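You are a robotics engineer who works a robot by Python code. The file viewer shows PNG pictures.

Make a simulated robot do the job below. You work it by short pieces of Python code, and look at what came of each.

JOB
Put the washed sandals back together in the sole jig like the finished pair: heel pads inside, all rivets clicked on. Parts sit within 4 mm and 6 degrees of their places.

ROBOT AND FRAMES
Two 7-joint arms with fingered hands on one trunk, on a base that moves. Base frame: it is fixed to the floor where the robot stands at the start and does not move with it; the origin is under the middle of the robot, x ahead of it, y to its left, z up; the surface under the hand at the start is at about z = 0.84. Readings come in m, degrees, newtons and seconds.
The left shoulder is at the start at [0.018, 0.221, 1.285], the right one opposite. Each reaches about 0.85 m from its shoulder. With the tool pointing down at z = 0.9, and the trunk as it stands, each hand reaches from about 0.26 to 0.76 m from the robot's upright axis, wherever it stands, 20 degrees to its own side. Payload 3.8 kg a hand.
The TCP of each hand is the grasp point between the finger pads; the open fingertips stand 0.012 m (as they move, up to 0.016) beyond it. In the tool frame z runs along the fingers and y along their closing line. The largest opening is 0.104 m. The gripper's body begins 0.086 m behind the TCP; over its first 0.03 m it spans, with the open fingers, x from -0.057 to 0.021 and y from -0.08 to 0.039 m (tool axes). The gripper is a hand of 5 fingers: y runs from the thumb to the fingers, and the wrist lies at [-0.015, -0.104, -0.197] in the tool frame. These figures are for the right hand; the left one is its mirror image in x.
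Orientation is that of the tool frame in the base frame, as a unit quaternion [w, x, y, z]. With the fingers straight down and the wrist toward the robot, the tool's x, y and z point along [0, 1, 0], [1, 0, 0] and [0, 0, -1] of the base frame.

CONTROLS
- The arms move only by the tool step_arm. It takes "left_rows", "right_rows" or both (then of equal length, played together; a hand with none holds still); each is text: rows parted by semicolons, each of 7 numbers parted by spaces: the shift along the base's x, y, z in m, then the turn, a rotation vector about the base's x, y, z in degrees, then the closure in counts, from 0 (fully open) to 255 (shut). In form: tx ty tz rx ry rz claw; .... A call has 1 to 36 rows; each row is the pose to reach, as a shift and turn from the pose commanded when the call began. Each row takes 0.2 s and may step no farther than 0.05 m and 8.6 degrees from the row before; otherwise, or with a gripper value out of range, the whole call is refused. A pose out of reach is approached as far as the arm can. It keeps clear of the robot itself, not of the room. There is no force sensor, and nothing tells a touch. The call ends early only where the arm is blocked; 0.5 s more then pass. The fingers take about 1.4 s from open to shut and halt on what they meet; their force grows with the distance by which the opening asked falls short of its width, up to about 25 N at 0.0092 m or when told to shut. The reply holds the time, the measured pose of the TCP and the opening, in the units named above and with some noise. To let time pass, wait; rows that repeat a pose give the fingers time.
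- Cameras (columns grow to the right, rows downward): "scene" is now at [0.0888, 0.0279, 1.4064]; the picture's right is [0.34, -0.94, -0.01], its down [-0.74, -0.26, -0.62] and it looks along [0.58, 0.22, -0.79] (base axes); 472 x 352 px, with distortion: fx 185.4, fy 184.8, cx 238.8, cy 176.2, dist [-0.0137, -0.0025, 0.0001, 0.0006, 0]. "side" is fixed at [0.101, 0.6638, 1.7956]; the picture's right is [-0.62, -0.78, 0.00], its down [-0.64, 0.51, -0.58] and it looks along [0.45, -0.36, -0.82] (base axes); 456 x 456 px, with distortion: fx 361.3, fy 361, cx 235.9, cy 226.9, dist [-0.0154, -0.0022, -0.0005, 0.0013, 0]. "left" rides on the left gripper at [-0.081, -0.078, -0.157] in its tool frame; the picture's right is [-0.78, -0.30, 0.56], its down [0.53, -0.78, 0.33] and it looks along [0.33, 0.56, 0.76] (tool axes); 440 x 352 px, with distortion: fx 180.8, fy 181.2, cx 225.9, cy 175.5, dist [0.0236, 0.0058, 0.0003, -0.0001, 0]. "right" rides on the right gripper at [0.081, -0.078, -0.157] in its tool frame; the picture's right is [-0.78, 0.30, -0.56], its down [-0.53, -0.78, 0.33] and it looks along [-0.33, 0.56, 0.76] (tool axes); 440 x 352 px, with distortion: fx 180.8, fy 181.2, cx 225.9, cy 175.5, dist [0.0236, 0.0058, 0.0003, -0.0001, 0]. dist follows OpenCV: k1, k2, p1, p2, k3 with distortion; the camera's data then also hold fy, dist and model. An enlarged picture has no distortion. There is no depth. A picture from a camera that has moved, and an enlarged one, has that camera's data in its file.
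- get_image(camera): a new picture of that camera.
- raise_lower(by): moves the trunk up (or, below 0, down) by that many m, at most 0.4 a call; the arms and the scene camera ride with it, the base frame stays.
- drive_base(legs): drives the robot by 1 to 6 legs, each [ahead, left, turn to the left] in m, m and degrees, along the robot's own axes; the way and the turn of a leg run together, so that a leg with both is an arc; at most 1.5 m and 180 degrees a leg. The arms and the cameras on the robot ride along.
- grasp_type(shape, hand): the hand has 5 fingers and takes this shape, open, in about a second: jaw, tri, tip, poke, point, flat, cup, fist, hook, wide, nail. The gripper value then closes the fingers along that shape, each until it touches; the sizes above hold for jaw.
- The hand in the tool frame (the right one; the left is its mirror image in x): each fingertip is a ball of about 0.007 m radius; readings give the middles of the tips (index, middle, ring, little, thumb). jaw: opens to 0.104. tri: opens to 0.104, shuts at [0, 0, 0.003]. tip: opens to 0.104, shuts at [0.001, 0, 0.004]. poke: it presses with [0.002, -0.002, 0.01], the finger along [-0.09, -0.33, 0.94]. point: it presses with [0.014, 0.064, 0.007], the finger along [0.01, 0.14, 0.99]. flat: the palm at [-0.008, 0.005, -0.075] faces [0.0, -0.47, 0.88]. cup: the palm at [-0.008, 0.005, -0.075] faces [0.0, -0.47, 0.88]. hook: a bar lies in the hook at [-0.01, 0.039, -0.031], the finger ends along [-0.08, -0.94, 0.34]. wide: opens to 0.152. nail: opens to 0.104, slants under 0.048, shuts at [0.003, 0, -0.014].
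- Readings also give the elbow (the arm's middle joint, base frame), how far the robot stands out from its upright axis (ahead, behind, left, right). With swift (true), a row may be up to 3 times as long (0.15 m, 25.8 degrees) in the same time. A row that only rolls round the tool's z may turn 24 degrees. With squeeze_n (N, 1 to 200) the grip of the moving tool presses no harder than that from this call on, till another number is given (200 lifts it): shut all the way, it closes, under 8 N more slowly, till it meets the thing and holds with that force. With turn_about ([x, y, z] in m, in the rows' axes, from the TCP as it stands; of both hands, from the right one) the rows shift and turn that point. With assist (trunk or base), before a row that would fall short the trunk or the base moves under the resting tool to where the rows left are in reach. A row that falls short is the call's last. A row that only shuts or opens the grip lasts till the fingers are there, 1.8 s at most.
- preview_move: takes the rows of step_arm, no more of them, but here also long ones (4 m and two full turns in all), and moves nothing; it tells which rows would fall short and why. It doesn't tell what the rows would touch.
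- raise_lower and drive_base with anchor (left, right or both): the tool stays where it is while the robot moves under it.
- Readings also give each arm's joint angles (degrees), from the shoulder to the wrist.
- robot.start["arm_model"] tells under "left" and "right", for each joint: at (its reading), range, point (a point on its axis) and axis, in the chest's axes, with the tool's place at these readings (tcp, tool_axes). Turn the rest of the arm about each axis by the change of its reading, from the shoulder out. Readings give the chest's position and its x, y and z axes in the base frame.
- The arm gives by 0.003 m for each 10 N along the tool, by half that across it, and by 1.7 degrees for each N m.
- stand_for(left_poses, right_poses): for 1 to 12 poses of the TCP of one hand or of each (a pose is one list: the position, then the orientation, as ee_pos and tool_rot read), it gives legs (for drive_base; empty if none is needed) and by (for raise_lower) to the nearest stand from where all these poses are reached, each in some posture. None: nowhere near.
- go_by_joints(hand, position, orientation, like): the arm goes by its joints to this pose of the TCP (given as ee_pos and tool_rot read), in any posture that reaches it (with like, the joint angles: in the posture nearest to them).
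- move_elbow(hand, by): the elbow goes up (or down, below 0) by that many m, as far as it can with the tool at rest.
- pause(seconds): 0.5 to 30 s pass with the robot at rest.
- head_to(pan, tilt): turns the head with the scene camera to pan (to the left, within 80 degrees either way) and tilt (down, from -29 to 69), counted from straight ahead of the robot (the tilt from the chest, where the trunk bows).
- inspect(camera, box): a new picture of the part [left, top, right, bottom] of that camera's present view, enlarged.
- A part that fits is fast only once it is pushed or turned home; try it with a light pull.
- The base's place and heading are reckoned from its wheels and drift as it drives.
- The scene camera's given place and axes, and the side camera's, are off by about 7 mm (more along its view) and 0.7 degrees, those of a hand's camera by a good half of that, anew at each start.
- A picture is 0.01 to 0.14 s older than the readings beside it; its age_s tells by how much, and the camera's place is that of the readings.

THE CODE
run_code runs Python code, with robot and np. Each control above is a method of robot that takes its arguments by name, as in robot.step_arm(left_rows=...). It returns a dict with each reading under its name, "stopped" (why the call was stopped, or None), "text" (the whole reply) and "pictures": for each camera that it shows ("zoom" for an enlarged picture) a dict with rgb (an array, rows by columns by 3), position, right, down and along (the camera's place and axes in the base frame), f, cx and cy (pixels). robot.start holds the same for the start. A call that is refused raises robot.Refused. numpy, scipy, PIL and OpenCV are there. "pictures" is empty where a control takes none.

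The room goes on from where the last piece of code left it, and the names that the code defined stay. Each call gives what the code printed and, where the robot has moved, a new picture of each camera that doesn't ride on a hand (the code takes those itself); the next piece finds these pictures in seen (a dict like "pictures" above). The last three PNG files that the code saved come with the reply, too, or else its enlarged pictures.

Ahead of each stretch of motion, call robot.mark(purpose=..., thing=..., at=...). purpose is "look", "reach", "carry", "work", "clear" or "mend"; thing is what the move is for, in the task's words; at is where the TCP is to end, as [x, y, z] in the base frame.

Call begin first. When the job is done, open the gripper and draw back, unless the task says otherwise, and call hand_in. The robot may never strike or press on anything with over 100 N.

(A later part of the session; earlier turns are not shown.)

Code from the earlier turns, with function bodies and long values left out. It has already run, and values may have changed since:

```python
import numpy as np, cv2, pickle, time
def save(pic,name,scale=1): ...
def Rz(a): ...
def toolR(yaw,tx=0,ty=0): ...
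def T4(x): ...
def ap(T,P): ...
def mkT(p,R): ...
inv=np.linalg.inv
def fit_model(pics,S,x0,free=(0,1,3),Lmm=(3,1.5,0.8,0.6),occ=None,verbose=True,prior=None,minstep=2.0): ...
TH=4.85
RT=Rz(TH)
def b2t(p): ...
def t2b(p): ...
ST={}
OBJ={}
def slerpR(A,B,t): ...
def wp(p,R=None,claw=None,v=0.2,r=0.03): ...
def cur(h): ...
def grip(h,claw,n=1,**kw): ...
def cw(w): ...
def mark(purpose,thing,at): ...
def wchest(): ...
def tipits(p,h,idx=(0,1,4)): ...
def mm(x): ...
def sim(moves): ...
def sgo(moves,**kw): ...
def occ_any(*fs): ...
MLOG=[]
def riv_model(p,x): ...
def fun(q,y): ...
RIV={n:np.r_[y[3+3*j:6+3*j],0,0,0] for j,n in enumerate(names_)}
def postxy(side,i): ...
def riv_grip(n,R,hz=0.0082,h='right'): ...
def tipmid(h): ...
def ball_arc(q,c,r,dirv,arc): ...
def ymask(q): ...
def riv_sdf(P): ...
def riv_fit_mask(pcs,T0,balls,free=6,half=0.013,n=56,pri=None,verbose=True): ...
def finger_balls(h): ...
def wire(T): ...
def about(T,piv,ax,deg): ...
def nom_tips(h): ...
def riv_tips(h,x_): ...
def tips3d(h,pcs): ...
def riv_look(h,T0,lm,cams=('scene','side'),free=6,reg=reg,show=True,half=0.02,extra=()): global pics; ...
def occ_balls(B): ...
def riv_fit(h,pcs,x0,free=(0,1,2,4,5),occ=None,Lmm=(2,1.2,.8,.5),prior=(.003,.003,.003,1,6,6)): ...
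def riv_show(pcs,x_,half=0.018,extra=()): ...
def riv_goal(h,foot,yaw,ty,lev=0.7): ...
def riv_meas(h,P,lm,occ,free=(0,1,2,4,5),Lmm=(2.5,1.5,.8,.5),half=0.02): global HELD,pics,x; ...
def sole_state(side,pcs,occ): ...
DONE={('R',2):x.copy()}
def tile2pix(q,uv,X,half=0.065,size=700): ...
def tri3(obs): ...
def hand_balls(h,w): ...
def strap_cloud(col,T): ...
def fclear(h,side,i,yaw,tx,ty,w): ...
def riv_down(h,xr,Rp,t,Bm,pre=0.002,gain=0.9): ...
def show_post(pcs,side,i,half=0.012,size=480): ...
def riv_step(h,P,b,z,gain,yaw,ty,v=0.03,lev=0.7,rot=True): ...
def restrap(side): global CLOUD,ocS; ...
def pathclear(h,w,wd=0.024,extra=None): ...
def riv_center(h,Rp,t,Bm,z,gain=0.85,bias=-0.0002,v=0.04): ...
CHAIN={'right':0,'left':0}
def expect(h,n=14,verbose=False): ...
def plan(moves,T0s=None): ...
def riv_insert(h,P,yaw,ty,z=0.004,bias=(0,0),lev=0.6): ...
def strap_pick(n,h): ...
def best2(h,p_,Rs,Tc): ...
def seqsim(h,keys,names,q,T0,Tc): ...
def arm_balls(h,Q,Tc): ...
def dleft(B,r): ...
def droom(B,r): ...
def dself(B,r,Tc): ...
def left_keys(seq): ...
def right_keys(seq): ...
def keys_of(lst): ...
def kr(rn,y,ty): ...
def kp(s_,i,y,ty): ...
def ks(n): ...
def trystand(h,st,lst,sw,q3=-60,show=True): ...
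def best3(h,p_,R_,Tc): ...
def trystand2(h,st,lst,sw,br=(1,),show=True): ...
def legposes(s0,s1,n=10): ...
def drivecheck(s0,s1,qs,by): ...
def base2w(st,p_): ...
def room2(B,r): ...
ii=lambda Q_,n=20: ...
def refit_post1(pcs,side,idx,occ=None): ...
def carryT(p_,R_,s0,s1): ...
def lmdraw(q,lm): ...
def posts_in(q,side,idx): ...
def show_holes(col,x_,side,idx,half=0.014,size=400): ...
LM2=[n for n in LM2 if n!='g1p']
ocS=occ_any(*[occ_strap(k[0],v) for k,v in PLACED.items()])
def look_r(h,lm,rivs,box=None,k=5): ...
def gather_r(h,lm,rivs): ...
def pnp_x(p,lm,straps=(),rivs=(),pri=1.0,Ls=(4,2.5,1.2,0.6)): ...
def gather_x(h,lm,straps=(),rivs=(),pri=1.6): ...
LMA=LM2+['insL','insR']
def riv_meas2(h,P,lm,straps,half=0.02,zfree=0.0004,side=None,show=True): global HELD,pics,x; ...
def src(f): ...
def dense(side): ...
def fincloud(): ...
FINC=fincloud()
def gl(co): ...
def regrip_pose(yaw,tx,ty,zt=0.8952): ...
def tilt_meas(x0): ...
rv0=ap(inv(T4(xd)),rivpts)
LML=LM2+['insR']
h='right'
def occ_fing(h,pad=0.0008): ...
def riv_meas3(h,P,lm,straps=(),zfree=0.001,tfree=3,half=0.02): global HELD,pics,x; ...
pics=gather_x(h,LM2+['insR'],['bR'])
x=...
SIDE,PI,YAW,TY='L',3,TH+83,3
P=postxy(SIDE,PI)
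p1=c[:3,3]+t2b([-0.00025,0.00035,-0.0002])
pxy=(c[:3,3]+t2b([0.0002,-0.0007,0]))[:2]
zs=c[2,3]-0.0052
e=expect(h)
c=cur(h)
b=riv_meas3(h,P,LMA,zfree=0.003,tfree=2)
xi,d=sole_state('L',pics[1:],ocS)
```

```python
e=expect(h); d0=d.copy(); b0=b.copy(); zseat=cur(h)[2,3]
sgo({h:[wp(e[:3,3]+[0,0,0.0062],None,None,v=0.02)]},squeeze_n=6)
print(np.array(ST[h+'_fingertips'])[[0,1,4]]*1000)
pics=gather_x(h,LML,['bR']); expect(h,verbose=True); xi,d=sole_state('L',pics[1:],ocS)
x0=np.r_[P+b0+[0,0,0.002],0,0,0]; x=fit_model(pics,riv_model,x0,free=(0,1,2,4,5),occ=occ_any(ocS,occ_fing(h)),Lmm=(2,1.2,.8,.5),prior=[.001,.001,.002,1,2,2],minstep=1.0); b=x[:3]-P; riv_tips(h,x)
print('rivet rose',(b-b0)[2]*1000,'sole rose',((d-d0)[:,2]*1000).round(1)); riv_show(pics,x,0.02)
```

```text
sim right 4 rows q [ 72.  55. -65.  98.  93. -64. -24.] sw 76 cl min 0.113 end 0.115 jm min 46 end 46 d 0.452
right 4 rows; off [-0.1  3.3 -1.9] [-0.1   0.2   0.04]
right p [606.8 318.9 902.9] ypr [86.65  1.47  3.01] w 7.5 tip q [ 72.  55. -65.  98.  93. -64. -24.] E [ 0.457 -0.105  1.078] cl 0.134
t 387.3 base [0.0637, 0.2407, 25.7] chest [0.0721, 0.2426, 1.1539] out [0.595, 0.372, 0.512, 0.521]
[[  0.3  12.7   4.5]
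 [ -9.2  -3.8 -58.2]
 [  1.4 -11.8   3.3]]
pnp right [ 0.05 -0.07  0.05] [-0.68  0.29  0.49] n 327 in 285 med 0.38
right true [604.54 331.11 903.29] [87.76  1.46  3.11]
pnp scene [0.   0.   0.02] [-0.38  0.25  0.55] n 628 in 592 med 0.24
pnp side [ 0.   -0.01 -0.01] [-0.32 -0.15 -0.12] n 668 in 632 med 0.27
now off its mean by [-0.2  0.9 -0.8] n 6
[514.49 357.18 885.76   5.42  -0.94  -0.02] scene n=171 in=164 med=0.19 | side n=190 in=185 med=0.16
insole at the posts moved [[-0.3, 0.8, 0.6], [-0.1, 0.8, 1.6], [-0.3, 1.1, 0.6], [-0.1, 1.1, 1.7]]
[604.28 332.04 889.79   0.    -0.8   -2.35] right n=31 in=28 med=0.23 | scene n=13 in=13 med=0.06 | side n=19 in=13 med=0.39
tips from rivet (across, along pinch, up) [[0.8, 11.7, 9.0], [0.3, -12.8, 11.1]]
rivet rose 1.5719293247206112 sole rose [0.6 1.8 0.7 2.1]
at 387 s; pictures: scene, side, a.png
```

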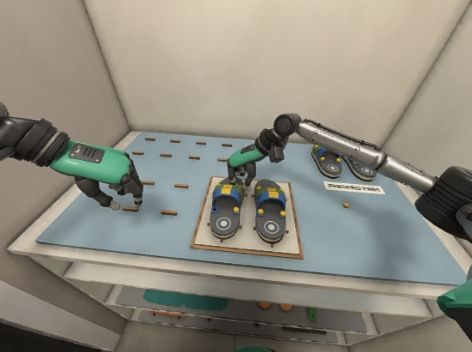

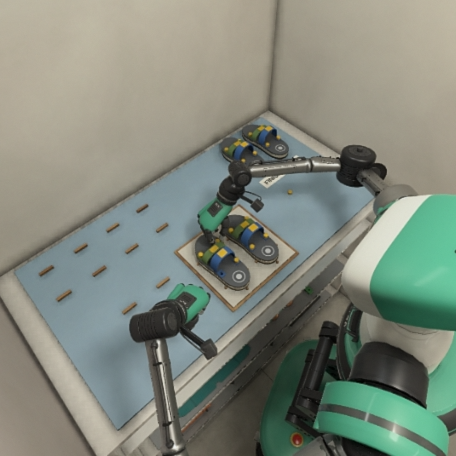

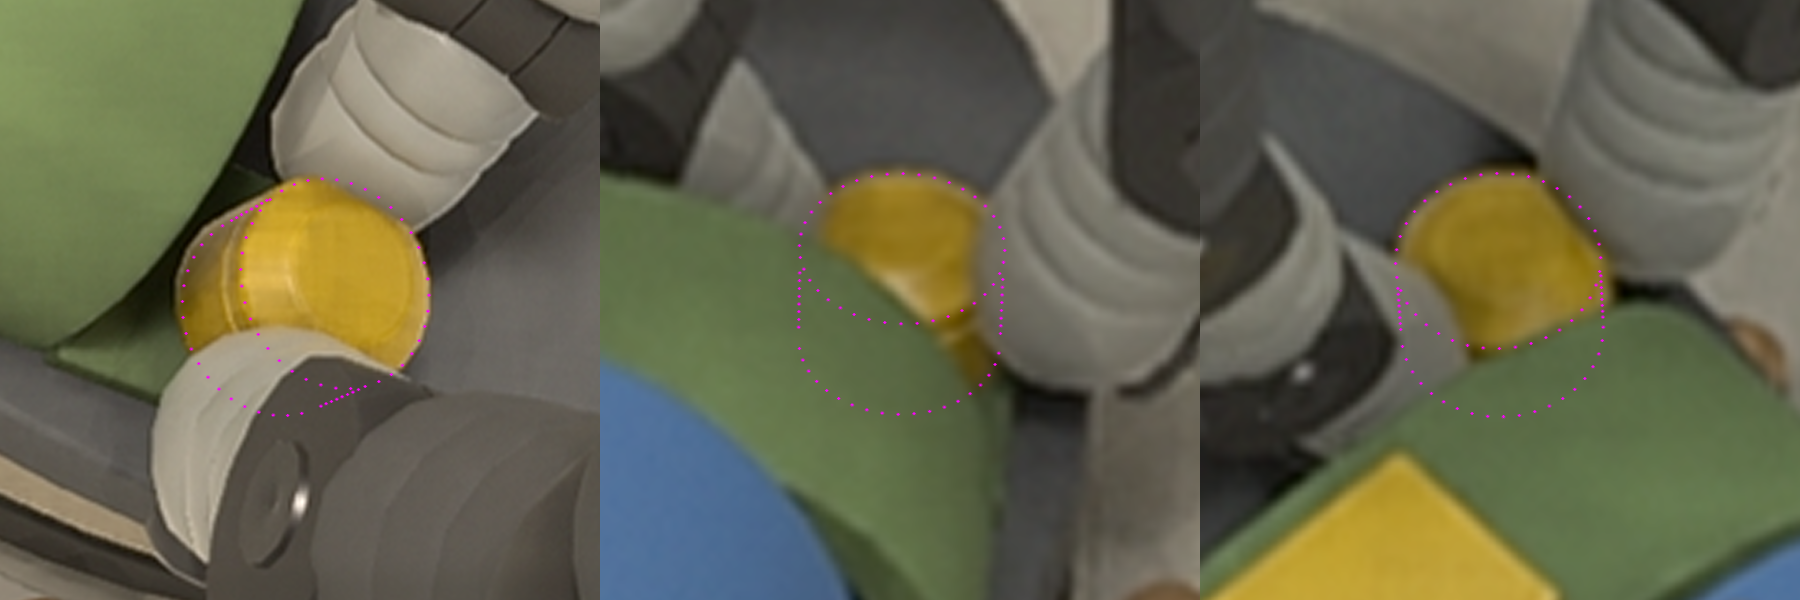

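```python
e=expect(h)
sgo({h:[wp(e[:3,3]+t2b([0.0007,-0.0001,-0.0034]),None,None,v=0.015)]})
mark('clear','rivet',e[:3,3]+[0,0,0.07])
grip(h,cw(0.023))
pics=gather_x(h,LML,['bR']); xi,d=sole_state('L',pics[1:],ocS)
x0=np.r_[P+d[PI],0,0,0]; x=fit_model(pics,riv_model,x0,free=(0,1,2,4,5),occ=occ_any(ocS,occ_fing(h)),Lmm=(2,1.2,.8,.5),prior=[.001,.001,.001,1,2,2],minstep=1.0); print('from post',((x[:3]-x0[:3])@RT*1000).round(2)); t,Bm=riv_tips(h,x); riv_show(pics,x,0.025)
DONE[(SIDE,PI)]=x; RIV.pop('r6'); print(b2t(xi[:3])*1000,xi[3]-TH); OBJ['insL']['x'][[0,1,3]]=xi[[0,1,3]]
for yw in(80,84,88,92,96): print(yw,[fclear('right','L',0,yw,0,ty,w_) for ty in(-5,-7,-9,5,7,9) for w_ in(.024,)])
RN='r3'; Rp=toolR(TH+30,0,-9); g=riv_grip(RN,Rp); c=cur(h); hov=g+[0,0,0.013]
w=[wp(c[:3,3]+t2b([0.002,0,0.028]),None,None,v=0.09,r=0.008),wp(c[:3,3]+t2b([0.03,-0.02,0.068]),slerpR(c[:3,:3],Rp,0.08),None,v=0.18,r=0.03),wp(g+t2b([0.008,0.04,0.095]),Rp,None,v=0.25,r=0.045),wp(g+[0,0,0.03],Rp,None,v=0.12,r=0.008),wp(hov,Rp,None,v=0.07)]
RVC=np.vstack([ap(T4(v),rv0) for v in list(DONE.values())])
pathclear(h,w,0.023,np.vstack([FINC,RVC])); sim({h:w})
```

```text
sim right 3 rows q [ 72.  55. -65.  98.  93. -64. -25.] sw 76 cl min 0.113 end 0.113 jm min 46 end 46 d 0.454
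right 3 rows; off [-2.6  0.1  1.6] [-0.02 -0.05  0.01]
right p [605.1 318.1 901.9] ypr [86.67  1.49  2.97] w 7.3 tip q [ 72.  55. -65.  98.  93. -64. -24.] E [ 0.456 -0.102  1.076] cl 0.133
t 388.4 base [0.0638, 0.2407, 25.7] chest [0.0721, 0.2424, 1.1539] out [0.595, 0.373, 0.512, 0.521]
right w 20.6 [[-0.5, 18.9, 4.7], [-8.4, -4.3, -48.8], [-25.3, -7.9, -56.7], [-37.3, -8.8, -64.0], [0.1, -19.7, 2.2]]
pnp right [ 0.08 -0.05  0.13] [ 1.54  0.88 -0.82] n 309 in 267 med 0.34
right true [605.07 331.05 900.83] [87.73  1.44  3.1 ]
pnp scene [-0.    0.02  0.03] [-0.48  0.36  0.48] n 621 in 587 med 0.30
pnp side [ 0.   -0.01 -0.01] [-0.33 -0.15 -0.12] n 661 in 623 med 0.26
[515.07 356.59 884.79   5.63   0.28   0.12] scene n=186 in=168 med=0.19 | side n=195 in=184 med=0.14
insole at the posts moved [[0.2, 0.2, 0.3], [0.6, 0.2, -0.0], [0.1, 0.8, 0.1], [0.6, 0.8, -0.2]]
[604.45 331.67 888.5    0.     0.96  -1.16] right n=69 in=49 med=0.44 | scene n=37 in=34 med=0.11 | side n=48 in=35 med=0.26
from post [0.24 0.29 1.1 ]
tips from rivet (across, along pinch, up) [[0.5, 18.2, 7.7], [0.0, -20.4, 10.2]]
[543.3778 311.7618 884.795 ] 0.778975588381039
80 ['2.6 m1', '3.5 m1', '4.5 m1', '-0.6 m1', '-1.1 m1', '-1.5 m1']
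84 ['3.1 m1', '3.9 m1', '4.8 m1', '0.2 m1', '-0.3 m1', '-0.6 m1']
88 ['3.5 m1', '4.3 m1', '5.1 m1', '-0.4 t1', '-1.8 t1', '-3.3 t1']
92 ['3.9 m1', '4.6 m1', '5.4 m1', '-3.1 t1', '-4.6 t1', '-6.1 t1']
96 ['1.4 t1', '2.8 t1', '4.2 t1', '-5.8 t1', '-7.3 t1', '-8.7 t1']
clear [3.7, 10.4, 25.6, 55.6, 48.9, 48.9, 56.6, 67.9, 94.2, 127.6, 123.3, 113.4, 104.9, 97.1, 92.0, 91.0]
[[631, 278, 904], [632, 278, 918], [640, 273, 940], [657, 253, 964], [657, 214, 967], [654, 175, 965], [651, 136, 964], [647, 96, 962], [644, 57, 961], [641, 17, 958], [637, -13, 945], [635, -30, 927], [632, -42, 907], [631, -50, 890], [630, -51, 878], [630, -51, 876]]
sim right 16 rows q [ 65. 110. -77. 122.  71. -33.  14.] sw 102 cl min 0.029 end 0.029 jm min 20 end 22 d 0.355
at 390 s; pictures: scene, side, a.png
```

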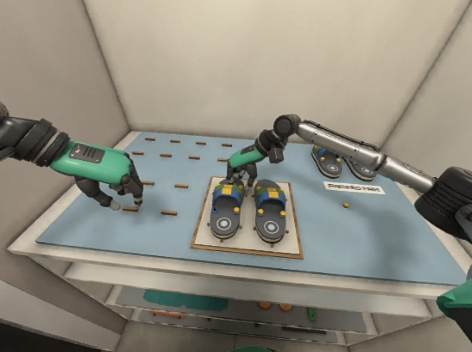

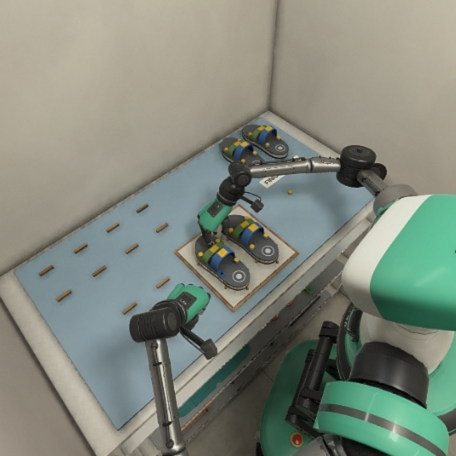

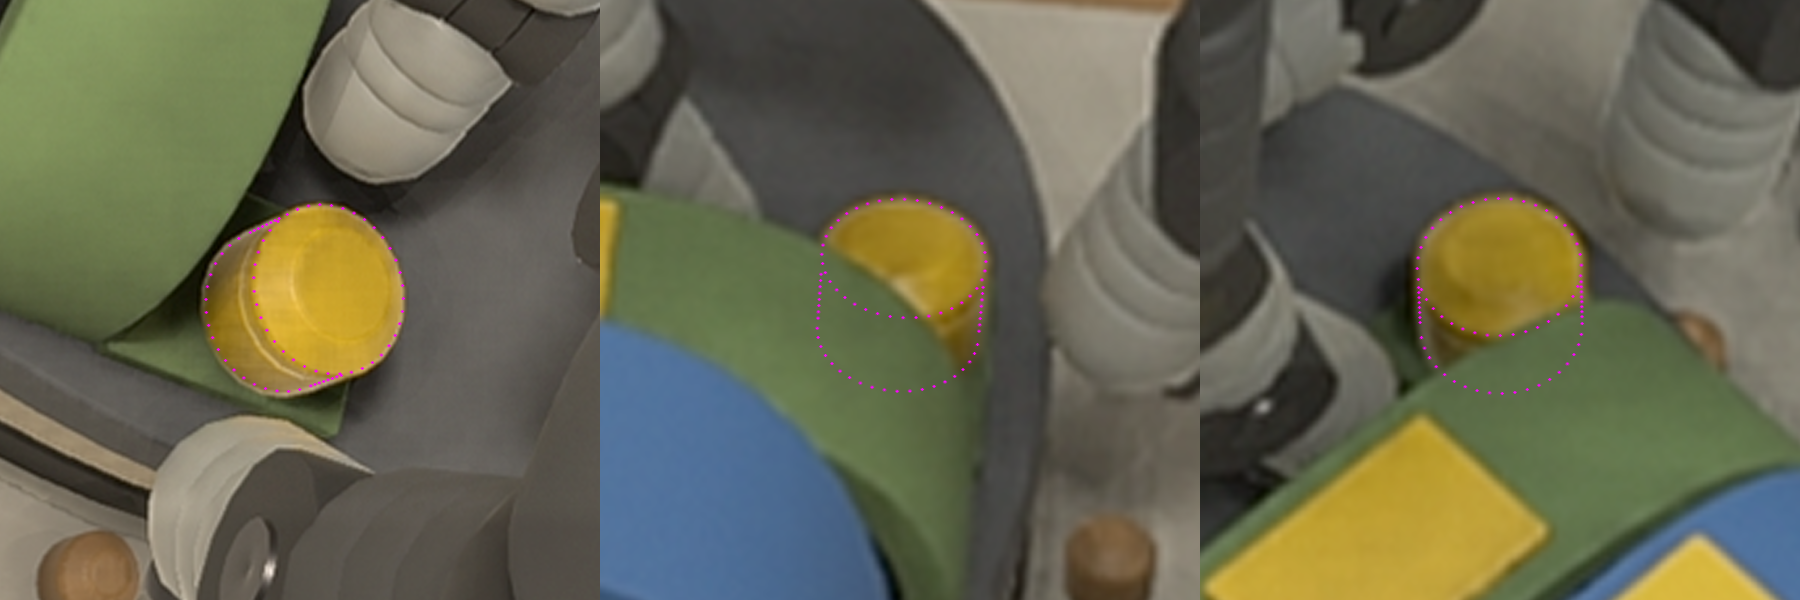

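```python
for yw in(0,10,20,30,45):
    Rp_=toolR(TH+yw,0,-9); g_=riv_grip(RN,Rp_); RL0=toolR(TH+89,0,-9); pL0=postxy('L',0)+[0,0,0.026]
    K=[(c[:3,3]+t2b([0.03,-0.02,0.068]),c[:3,:3]),(g_+t2b([0.008,0.04,0.095]),Rp_),(g_,Rp_),(g_+t2b([-0.01,0.02,0.04]),Rp_),(t2b([0.50,0.10,0.93]),slerpR(Rp_,RL0,0.45)),(t2b([0.50,0.33,0.93]),RL0),(pL0,RL0)]
    Q,out=seqsim(h,K,[None,None,'r3',None,'mid',None,'L0'],ST[h+'_joint angles'],(c[:3,3],c[:3,:3]),wchest()); print(yw); print('\n'.join(out))
```

```text
0
r3    [ 65 104 -77 126  45 -54  62] sw 100 jm 18(min 15) cl 0.034 err 0.0000 E [ 0.29 -0.23  1.18]
mid   [ 69 115 -69 144  60 -49  36] sw 98 jm 0(min 0) cl 0.028 err 0.0951 E [ 0.24 -0.24  1.21]
L0    [ 72  53 -68 119  72 -60  -7] sw 77 jm 25(min 0) cl 0.028 err 0.0951 E [ 0.46 -0.08  1.07]
10
r3    [ 65 107 -78 125  49 -45  51] sw 101 jm 19(min 16) cl 0.032 err 0.0000 E [ 0.28 -0.24  1.18]
mid   [ 68 115 -69 144  65 -45  28] sw 99 jm 0(min 0) cl 0.028 err 0.0838 E [ 0.24 -0.24  1.21]
L0    [ 72  53 -68 119  72 -61  -7] sw 77 jm 25(min 0) cl 0.028 err 0.0838 E [ 0.46 -0.08  1.07]
20
r3    [ 65 108 -79 123  56 -37  36] sw 102 jm 21(min 17) cl 0.030 err 0.0000 E [ 0.27 -0.24  1.19]
mid   [ 68 116 -69 144  70 -42  18] sw 99 jm 0(min 0) cl 0.028 err 0.0704 E [ 0.24 -0.24  1.21]
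L0    [ 72  53 -67 119  72 -61  -7] sw 77 jm 25(min 0) cl 0.028 err 0.0704 E [ 0.46 -0.08  1.07]
30
r3    [ 64 109 -79 121  68 -31  16] sw 103 jm 23(min 19) cl 0.030 err 0.0000 E [ 0.27 -0.24  1.19]
mid   [ 68 116 -69 144  76 -40   8] sw 99 jm 0(min 0) cl 0.028 err 0.0554 E [ 0.24 -0.24  1.21]
L0    [ 72  53 -68 119  72 -61  -7] sw 77 jm 25(min 0) cl 0.028 err 0.0554 E [ 0.46 -0.08  1.07]
45
r3    [ 64 109 -79 116  95 -29 -21] sw 104 jm 28(min 24) cl 0.030 err 0.0000 E [ 0.27 -0.24  1.19]
mid   [ 67 115 -69 144  87 -38  -9] sw 99 jm 0(min 0) cl 0.028 err 0.0315 E [ 0.24 -0.24  1.21]
L0    [ 71  52 -67 119  72 -61  -7] sw 76 jm 25(min 0) cl 0.028 err 0.0315 E [ 0.46 -0.08  1.07]
at 390 s; pictures: none, as the robot has not moved
```

```python
Rp=toolR(TH+42,0,-9); g=riv_grip(RN,Rp); c=cur(h); hov=g+[0,0,0.013]
w=[wp(c[:3,3]+t2b([0.002,0,0.028]),None,None,v=0.09,r=0.008),wp(c[:3,3]+t2b([0.03,-0.02,0.062]),slerpR(c[:3,:3],Rp,0.08),None,v=0.18,r=0.03),wp(g+t2b([0.015,0.045,0.085]),Rp,None,v=0.25,r=0.045),wp(g+[0,0,0.03],Rp,None,v=0.12,r=0.008),wp(hov,Rp,None,v=0.07)]
pathclear(h,w,0.023,np.vstack([FINC,RVC]))
mark('reach','rivet',g); CHAIN[h]=0
sgo({h:w})
pics=gather_x(h,LM2+['insR'],['bR']); expect(h,verbose=True)
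x0=RIV[RN].copy(); x0[2]=0.851
xr=riv_fit(h,pics,x0,free=(0,1,2)); print(mm(xr-x0)); t,Bm=riv_tips(h,xr); tp=tips3d(h,pics); print('seen tips',(((tp-xr[:3])@Bm)*1000).round(1).tolist()); riv_show(pics,xr,0.03,tipits(pics[0],h,(0,4)))
```

```text
clear [3.7, 10.3, 24.6, 51.8, 43.7, 48.3, 53.6, 80.4, 116.3, 119.6, 111.8, 103.4, 96.5, 91.5, 90.4]
[[631, 278, 904], [632, 278, 918], [640, 273, 938], [658, 252, 959], [658, 207, 960], [655, 160, 957], [652, 114, 955], [650, 67, 952], [647, 22, 948], [643, -7, 938], [638, -26, 922], [634, -40, 905], [631, -50, 889], [630, -51, 878], [630, -51, 876]]
sim right 15 rows q [ 63. 110. -76. 118.  91. -30. -14.] sw 103 cl min 0.029 end 0.030 jm min 24 end 26 d 0.372
right 15 rows; off [-1.2  1.6 -0.6] [-0.23  0.49 -0.02]
right p [625.4  -8.7 876.7] ypr [45.82  0.47 -8.95] w 20.6 tip q [ 64. 111. -76. 118.  91. -31. -14.] E [ 0.252 -0.243  1.194] cl 0.026
t 393.2 base [0.0638, 0.2407, 25.7] chest [0.0733, 0.2439, 1.1515] out [0.499, 0.373, 0.512, 0.561]
pnp right [-0.11 -0.03  0.06] [ 0.1   0.64 -0.63] n 151 in 98 med 0.51
right true [630.31   3.84 875.97] [46.81  0.53 -8.93]
pnp scene [-0.   -0.01  0.02] [-0.39  0.09  0.48] n 719 in 686 med 0.28
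pnp side [ 0.   -0.01 -0.01] [-0.33 -0.24 -0.11] n 809 in 773 med 0.23
now off its mean by [-2.1  0.7 -0. ] n 14
[632.22   3.3  851.74   0.     0.     0.  ] right n=70 in=62 med=0.25 | scene n=72 in=71 med=0.31 | side n=72 in=72 med=0.26
[-0.3   0.41  0.74  0.    0.    0.  ]
tips from rivet (across, along pinch, up) [[2.0, 17.9, 19.8], [1.8, -20.6, 21.7]]
tips in tool [[1.1, 18.4, 4.5], [0.4, -19.2, 3.6]]
seen tips [[2.1, 17.5, 19.5], [1.5, -20.2, 20.8]]
at 393 s; pictures: scene, side, a.png
```

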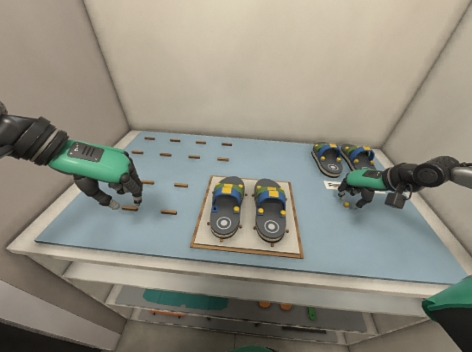

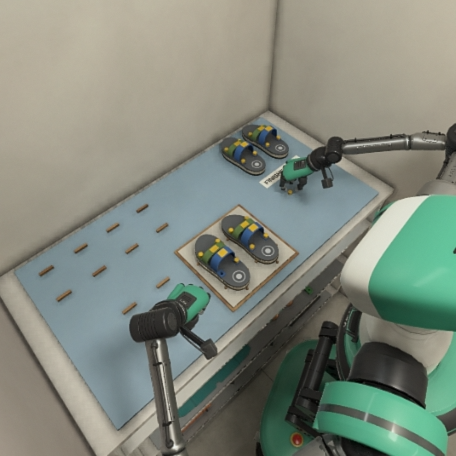

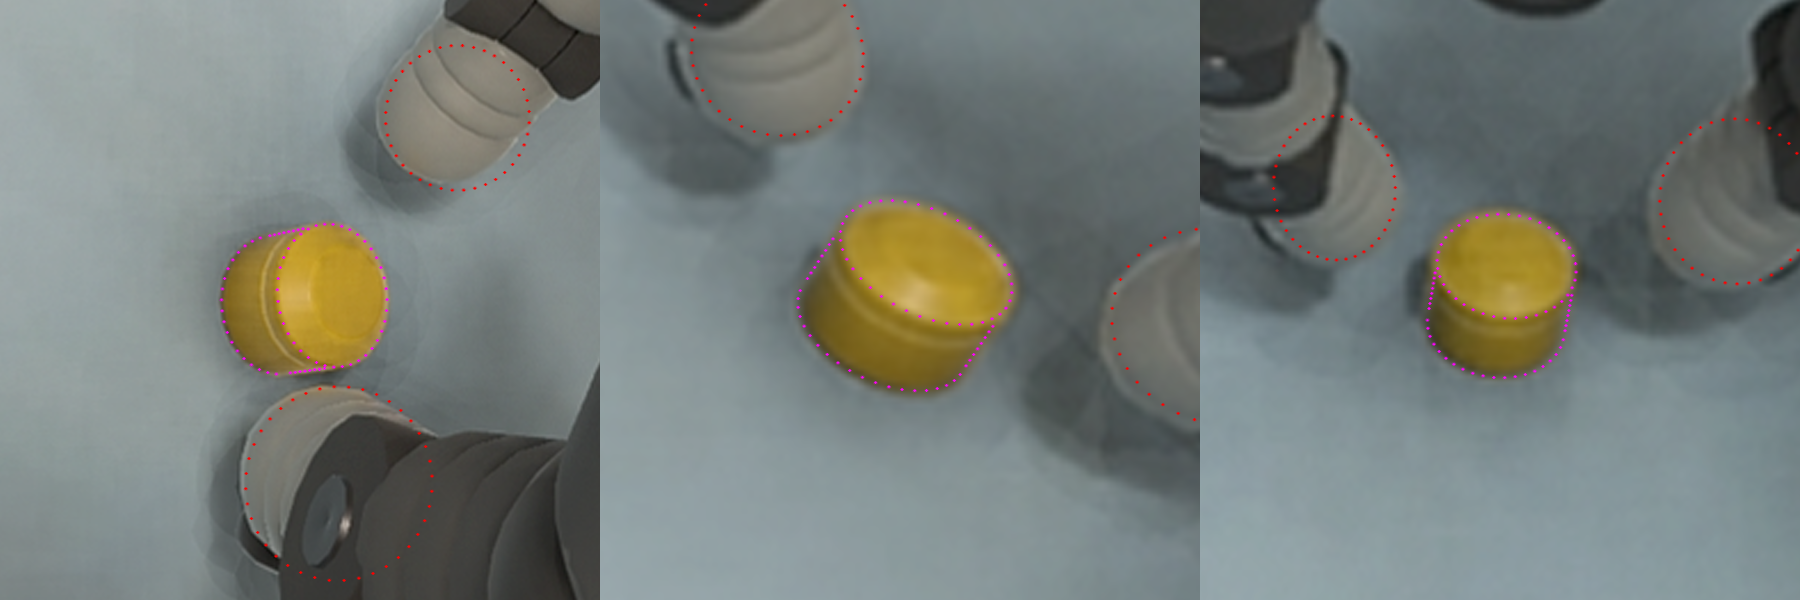

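```python
e=expect(h); c=cur(h); t[:,0]-=0.00005; w=riv_center(h,Rp,t,Bm,0.8633,gain=1.0,bias=0)
for w_ in w: w_['p'][:2]-=(c[:2,3]-e[:2,3])*0.7
sgo({h:w}); CHAIN[h]=len(MLOG)-2
pics=gather_x(h,LM2+['insR'],['bR']); expect(h,verbose=True)
xr=riv_fit(h,pics,xr,free=(0,1,2)); print(mm(xr-x0)); t,Bm=riv_tips(h,xr); tp=tips3d(h,pics); print('seen tips',(((tp-xr[:3])@Bm)*1000).round(1).tolist()); riv_show(pics,xr,0.03,tipits(pics[0],h,(0,4)))
```

```text
sim right 4 rows q [ 63. 110. -78. 117.  90. -29. -14.] sw 104 cl min 0.031 end 0.031 jm min 26 end 27 d 0.375
right 4 rows; off [-0.6 -1.6 -0.6] [-0.03 -0.19 -0.13]
right p [628.2 -11.5 863.5] ypr [45.7   0.1  -9.15] w 20.3 tip q [ 63. 110. -77. 117.  90. -29. -14.] E [ 0.261 -0.244  1.19 ] cl 0.027
t 394.5 base [0.0638, 0.2407, 25.7] chest [0.0728, 0.244, 1.1515] out [0.498, 0.373, 0.512, 0.562]
pnp right [ 0.08 -0.04  0.01] [-0.02  1.57  1.29] n 134 in 119 med 0.26
right true [633.17   2.65 864.73] [46.85  0.06 -9.09]
pnp scene [-0.   -0.01  0.02] [-0.43  0.11  0.5 ] n 722 in 688 med 0.28
pnp side [ 0.   -0.01 -0.01] [-0.32 -0.21 -0.11] n 815 in 775 med 0.23
now off its mean by [ 0.5 -0.2  0.5] n 2
[633.25   2.33 850.31   0.     0.     0.  ] right n=71 in=46 med=0.42 | scene n=72 in=72 med=0.14 | side n=72 in=71 med=0.14
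[ 0.73 -0.57 -0.69  0.    0.    0.  ]
tips from rivet (across, along pinch, up) [[0.5, 17.7, 10.1], [0.3, -19.5, 11.7]]
tips in tool [[0.0, 18.8, 5.9], [-0.2, -18.7, 4.7]]
seen tips [[-0.6, 19.0, 8.6], [-0.6, -18.5, 9.9]]
at 394 s; pictures: scene, side, a.png
```

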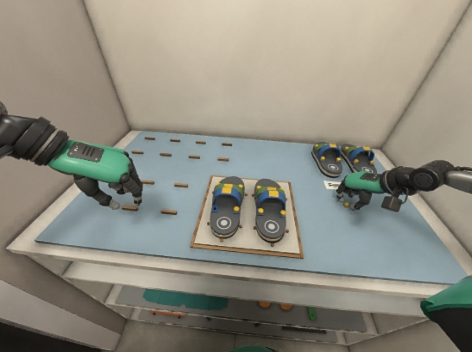

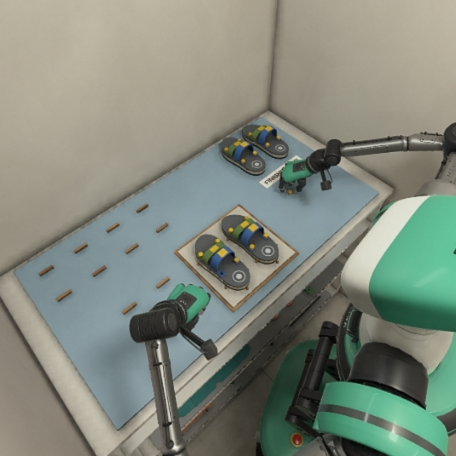

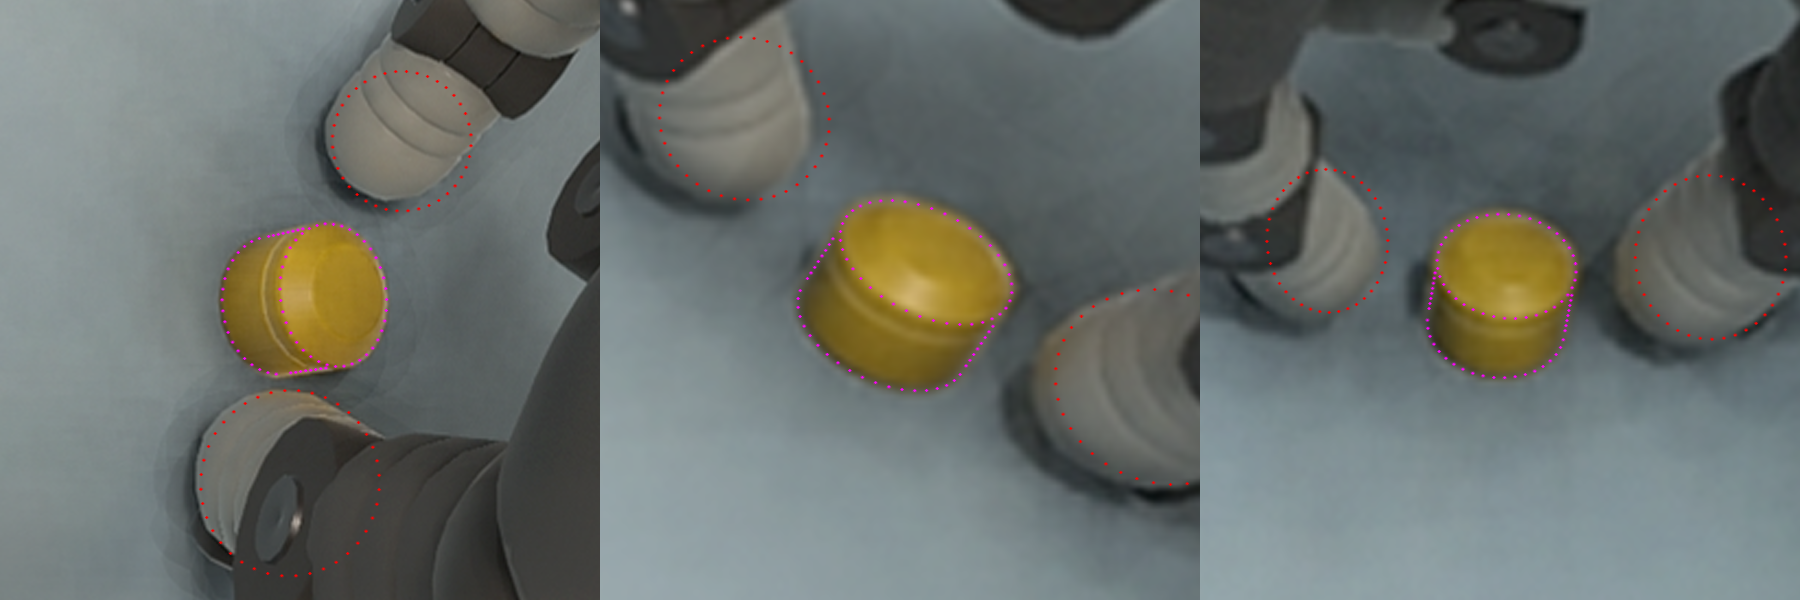

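```python
xf=riv_fit(h,pics[1:],x0,free=(0,1)); print('fixed cams',mm(xf-x0)); RIV[RN]=xf.copy()
tp=tips3d(h,pics[1:]); print('seen tips, fixed cams only',(((tp-xf[:3])@Bm)*1000).round(1).tolist())
pics=gather_x(h,LM2+['insR'],['bR'],['r3']); expect(h,verbose=True)
xr=riv_fit(h,pics,xf,free=(0,1,2)); print(mm(xr-xf)); t,Bm=riv_tips(h,xr); tp=tips3d(h,pics); print('seen tips',(((tp-xr[:3])@Bm)*1000).round(1).tolist())
for dz in(-0.0007,0,0.0007):
    a0=xr.copy(); a0[2]+=dz; a0=fit_model(pics[:1],riv_model,a0,free=(0,1),occ=occ_fing(h),Lmm=(1.5,.8,.5),verbose=False); riv_tips(h,a0)
riv_show(pics,xr,0.03,tipits(pics[0],h,(0,4)))
```

```text
[632.78   2.77 851.     0.     0.     0.  ] scene n=72 in=72 med=0.22 | side n=72 in=72 med=0.19
fixed cams [ 0.26 -0.12  0.    0.    0.    0.  ]
tips in tool [[-0.8, 19.2, 6.3], [-0.5, -18.6, 4.6]]
seen tips, fixed cams only [[-2.2, 19.4, 7.6], [-1.6, -18.4, 9.2]]
pnp right [ 0.05  0.03 -0.04] [0.08 2.1  1.11] n 203 in 187 med 0.38
right true [633.41   3.   864.69] [46.84  0.07 -9.18]
pnp scene [-0.   -0.01  0.02] [-0.43  0.1   0.5 ] n 721 in 688 med 0.28
pnp side [ 0.   -0.01 -0.01] [-0.34 -0.22 -0.11] n 813 in 775 med 0.23
now off its mean by [ 0.6 -0.1  0.5] n 2
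[632.89   2.72 850.88   0.     0.     0.  ] right n=70 in=59 med=0.38 | scene n=72 in=72 med=0.22 | side n=72 in=71 med=0.16
[ 0.12 -0.06 -0.12  0.    0.    0.  ]
tips from rivet (across, along pinch, up) [[0.0, 18.1, 9.5], [-0.1, -19.1, 11.1]]
tips in tool [[0.4, 18.4, 5.1], [0.2, -19.1, 3.9]]
seen tips [[-0.6, 18.9, 8.7], [-0.7, -18.5, 9.9]]
tips from rivet (across, along pinch, up) [[0.5, 17.6, 10.2], [0.4, -19.6, 11.8]]
tips from rivet (across, along pinch, up) [[0.0, 18.0, 9.5], [-0.1, -19.1, 11.1]]
tips from rivet (across, along pinch, up) [[-0.5, 18.4, 8.8], [-0.6, -18.8, 10.4]]
at 394 s; pictures: a.png
```

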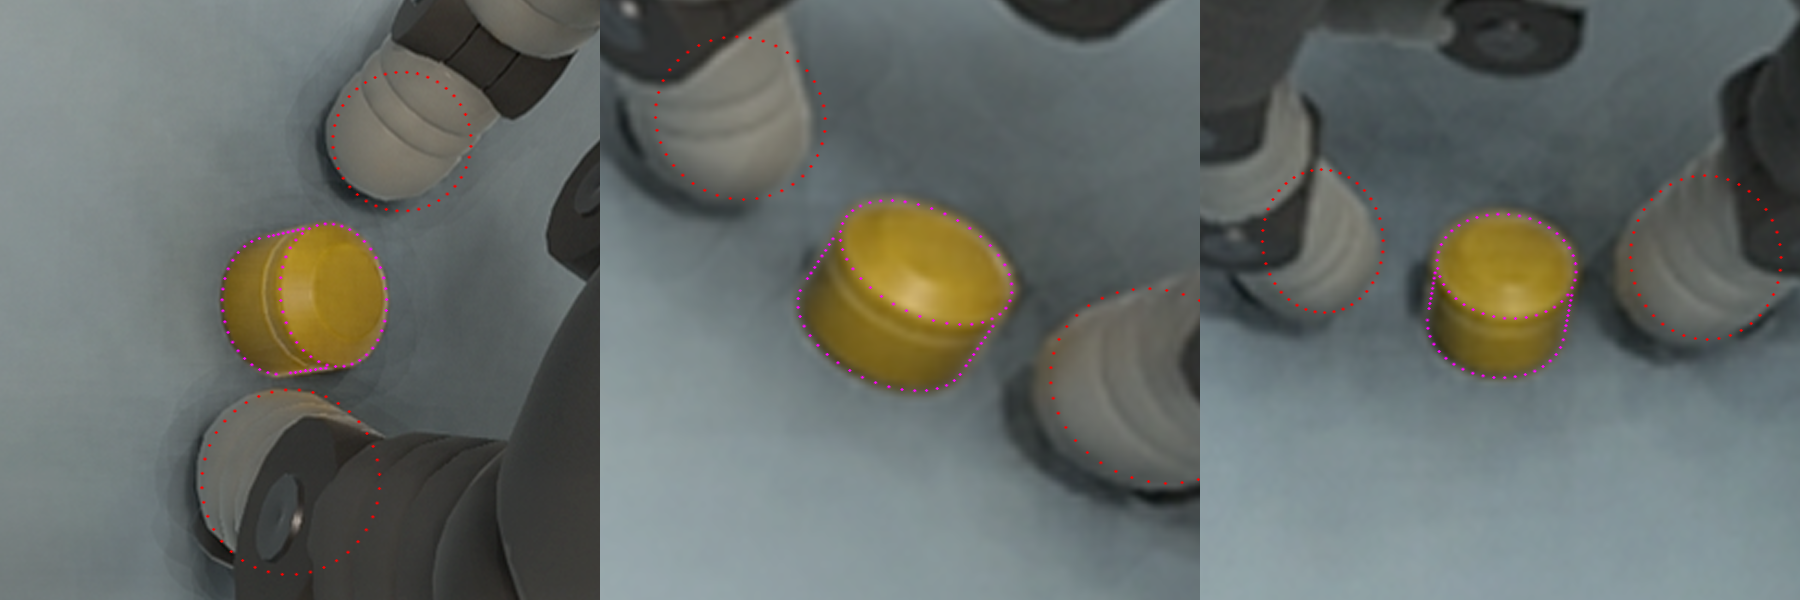

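```python
c=cur(h); e=expect(h); d_=Bm@np.array([0.00065,0,0]); p1=np.r_[(c[:3,3]+d_)[:2]+(e[:2,3]-c[:2,3])*0.3,e[2,3]-0.0002]; print((p1-e[:3,3])@Bm*1000)
sgo({h:[wp(p1+[0,0,0.0007],None,None,v=0.012,r=0.0003),wp(p1,None,None,v=0.012)]})
pics=gather_x(h,LM2+['insR'],['bR'],['r3']); expect(h,verbose=True)
xr=riv_fit(h,pics,xf,free=(0,1,2)); print(mm(xr-xf)); t,Bm=riv_tips(h,xr); tp=tips3d(h,pics); print('seen tips',(((tp-xr[:3])@Bm)*1000).round(1).tolist()); riv_show(pics,xr,0.03,tipits(pics[0],h,(0,4)))
```

```text
[ 0.2861  0.2207 -0.2   ]
sim right 2 rows q [ 63. 110. -78. 117.  90. -28. -14.] sw 104 cl min 0.031 end 0.031 jm min 27 end 27 d 0.374
right 2 rows; off [-0.4  1.3  0.8] [-0.13  0.1   0.05]
right p [627.2  -9.7 863.6] ypr [45.77  0.26 -9.16] w 24.1 tip q [ 63. 110. -77. 117.  90. -29. -14.] E [ 0.261 -0.244  1.19 ] cl 0.026
t 395.4 base [0.0638, 0.2407, 25.7] chest [0.0712, 0.2432, 1.1517] out [0.498, 0.373, 0.513, 0.562]
pnp right [-0.04 -0.08  0.02] [0.26 0.45 1.14] n 185 in 131 med 0.52
right true [632.16   2.97 864.52] [46.84  0.33 -9.1 ]
pnp scene [ 0.   -0.01  0.02] [-0.39  0.1   0.48] n 723 in 691 med 0.28
pnp side [ 0.   -0.01 -0.01] [-0.33 -0.2  -0.11] n 813 in 778 med 0.23
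now off its mean by [-0.1 -0.3  0.1] n 3
[632.64   2.92 851.18   0.     0.     0.  ] right n=70 in=58 med=0.41 | scene n=72 in=72 med=0.20 | side n=72 in=72 med=0.20
[-0.14  0.14  0.18  0.    0.    0.  ]
tips from rivet (across, along pinch, up) [[0.6, 18.1, 9.0], [0.4, -18.8, 10.7]]
tips in tool [[0.5, 18.2, 4.3], [-0.5, -18.3, 4.0]]
seen tips [[0.2, 17.9, 8.9], [-0.7, -18.6, 9.6]]
at 395 s; pictures: scene, side, a.png
```

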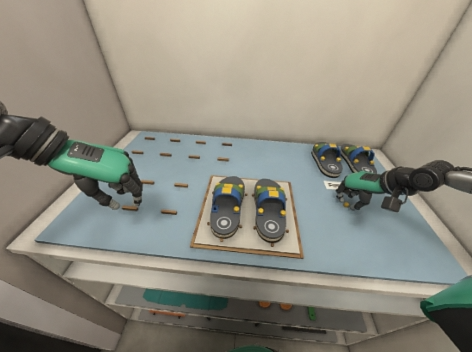

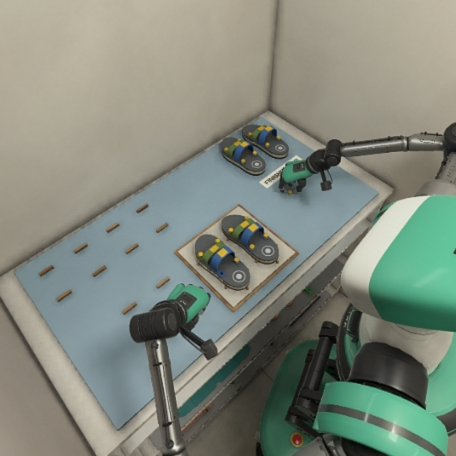

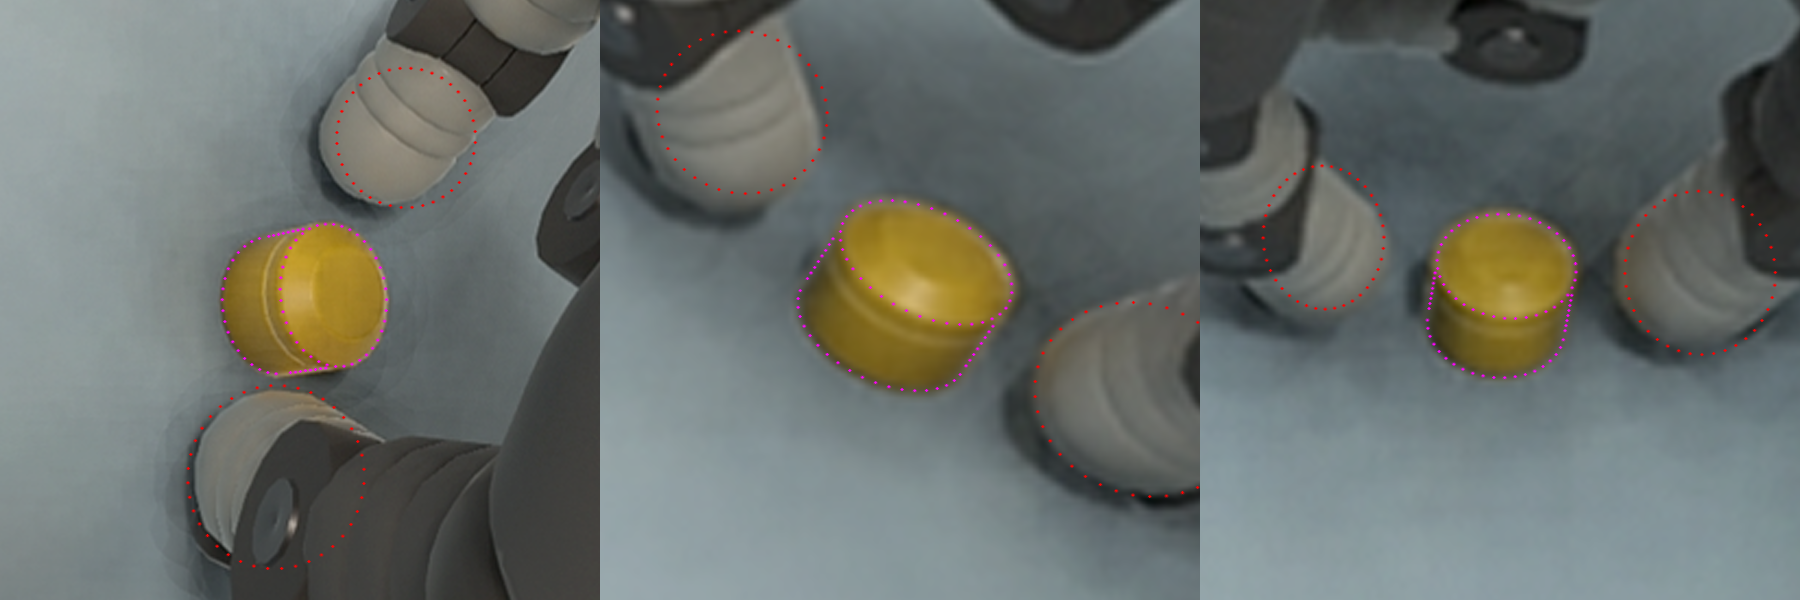

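```python
grip(h,255,squeeze_n=4)
pics=gather_x(h,LM2+['insR'],['bR'])
x=fit_model(pics,riv_model,xr,free=(0,1,2,4,5),occ=occ_fing(h),Lmm=(2,1.2,.8,.5),prior=[.002,.002,.001,1,4,4],minstep=1.0); print(mm(x-xr)); t,Bm=riv_tips(h,x); tp=tips3d(h,pics); print('seen tips',(((tp-x[:3])@Bm)*1000).round(1).tolist()); riv_show(pics,x,0.022)
xi,d=sole_state('L',pics[1:],ocS); OBJ['insL']['x'][[0,1,3]]=xi[[0,1,3]]
restrap('L'); refit_post1(pics[1:],'L',[0]); print(b2t(postxy('L',0))*1000); save(show_post(pics[1:],'L',0),'b.png')
```

```text
right w 6.8 [[0.5, 14.3, 5.0], [-8.3, -4.2, -48.0], [-24.6, -6.9, -56.1], [-35.4, -7.9, -61.9], [0.4, -13.1, 2.8]]
pnp right [-0.1  -0.03  0.04] [0.79 1.36 0.5 ] n 136 in 96 med 0.45
right true [633.3    4.54 865.62] [46.81 -0.14 -9.21]
pnp scene [-0.   -0.02  0.02] [-0.4   0.02  0.49] n 730 in 694 med 0.30
pnp side [ 0.   -0.01 -0.01] [-0.34 -0.21 -0.11] n 812 in 774 med 0.23
[634.11   5.36 851.65   0.    -0.53  -0.  ] right n=41 in=38 med=0.29 | scene n=47 in=43 med=0.16 | side n=46 in=40 med=0.19
[ 1.48  2.45  0.47  0.   -0.53 -0.  ]
tips from rivet (across, along pinch, up) [[0.2, 13.1, 9.7], [0.1, -14.3, 11.2]]
tips in tool [[0.2, 14.7, 5.7], [0.8, -12.7, 3.1]]
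seen tips [[-0.7, 13.6, 8.3], [0.3, -13.8, 10.8]]
[515.1  356.58 884.77   5.65   0.13   0.05] scene n=211 in=206 med=0.19 | side n=212 in=204 med=0.14
insole at the posts moved [[0.0, -0.0, 0.2], [0.0, -0.0, 0.0], [0.0, 0.0, 0.1], [0.0, 0.0, -0.1]]
[ 540.94  359.5   884.82 -173.71   -0.13   -0.35] scene n=226 in=193 med=0.28 | side n=218 in=208 med=0.23
bL [0.39 0.36 0.   0.32 0.   0.  ]
[576.65 363.1  885.3    5.42  -0.13   0.1 ] scene n=121 in=99 med=0.22 | side n=195 in=162 med=0.23
gL [0.4  0.59 0.   0.39 0.   0.  ]
[515.23 357.13 866.64   5.65   0.     0.  ] scene n=28 in=28 med=0.14 | side n=23 in=18 med=0.23
L posts moved [0.21 0.04 0.   0.44 0.   0.  ]
[543.163  341.792  887.6378]
at 396 s; pictures: scene, side, a.png, b.png
```

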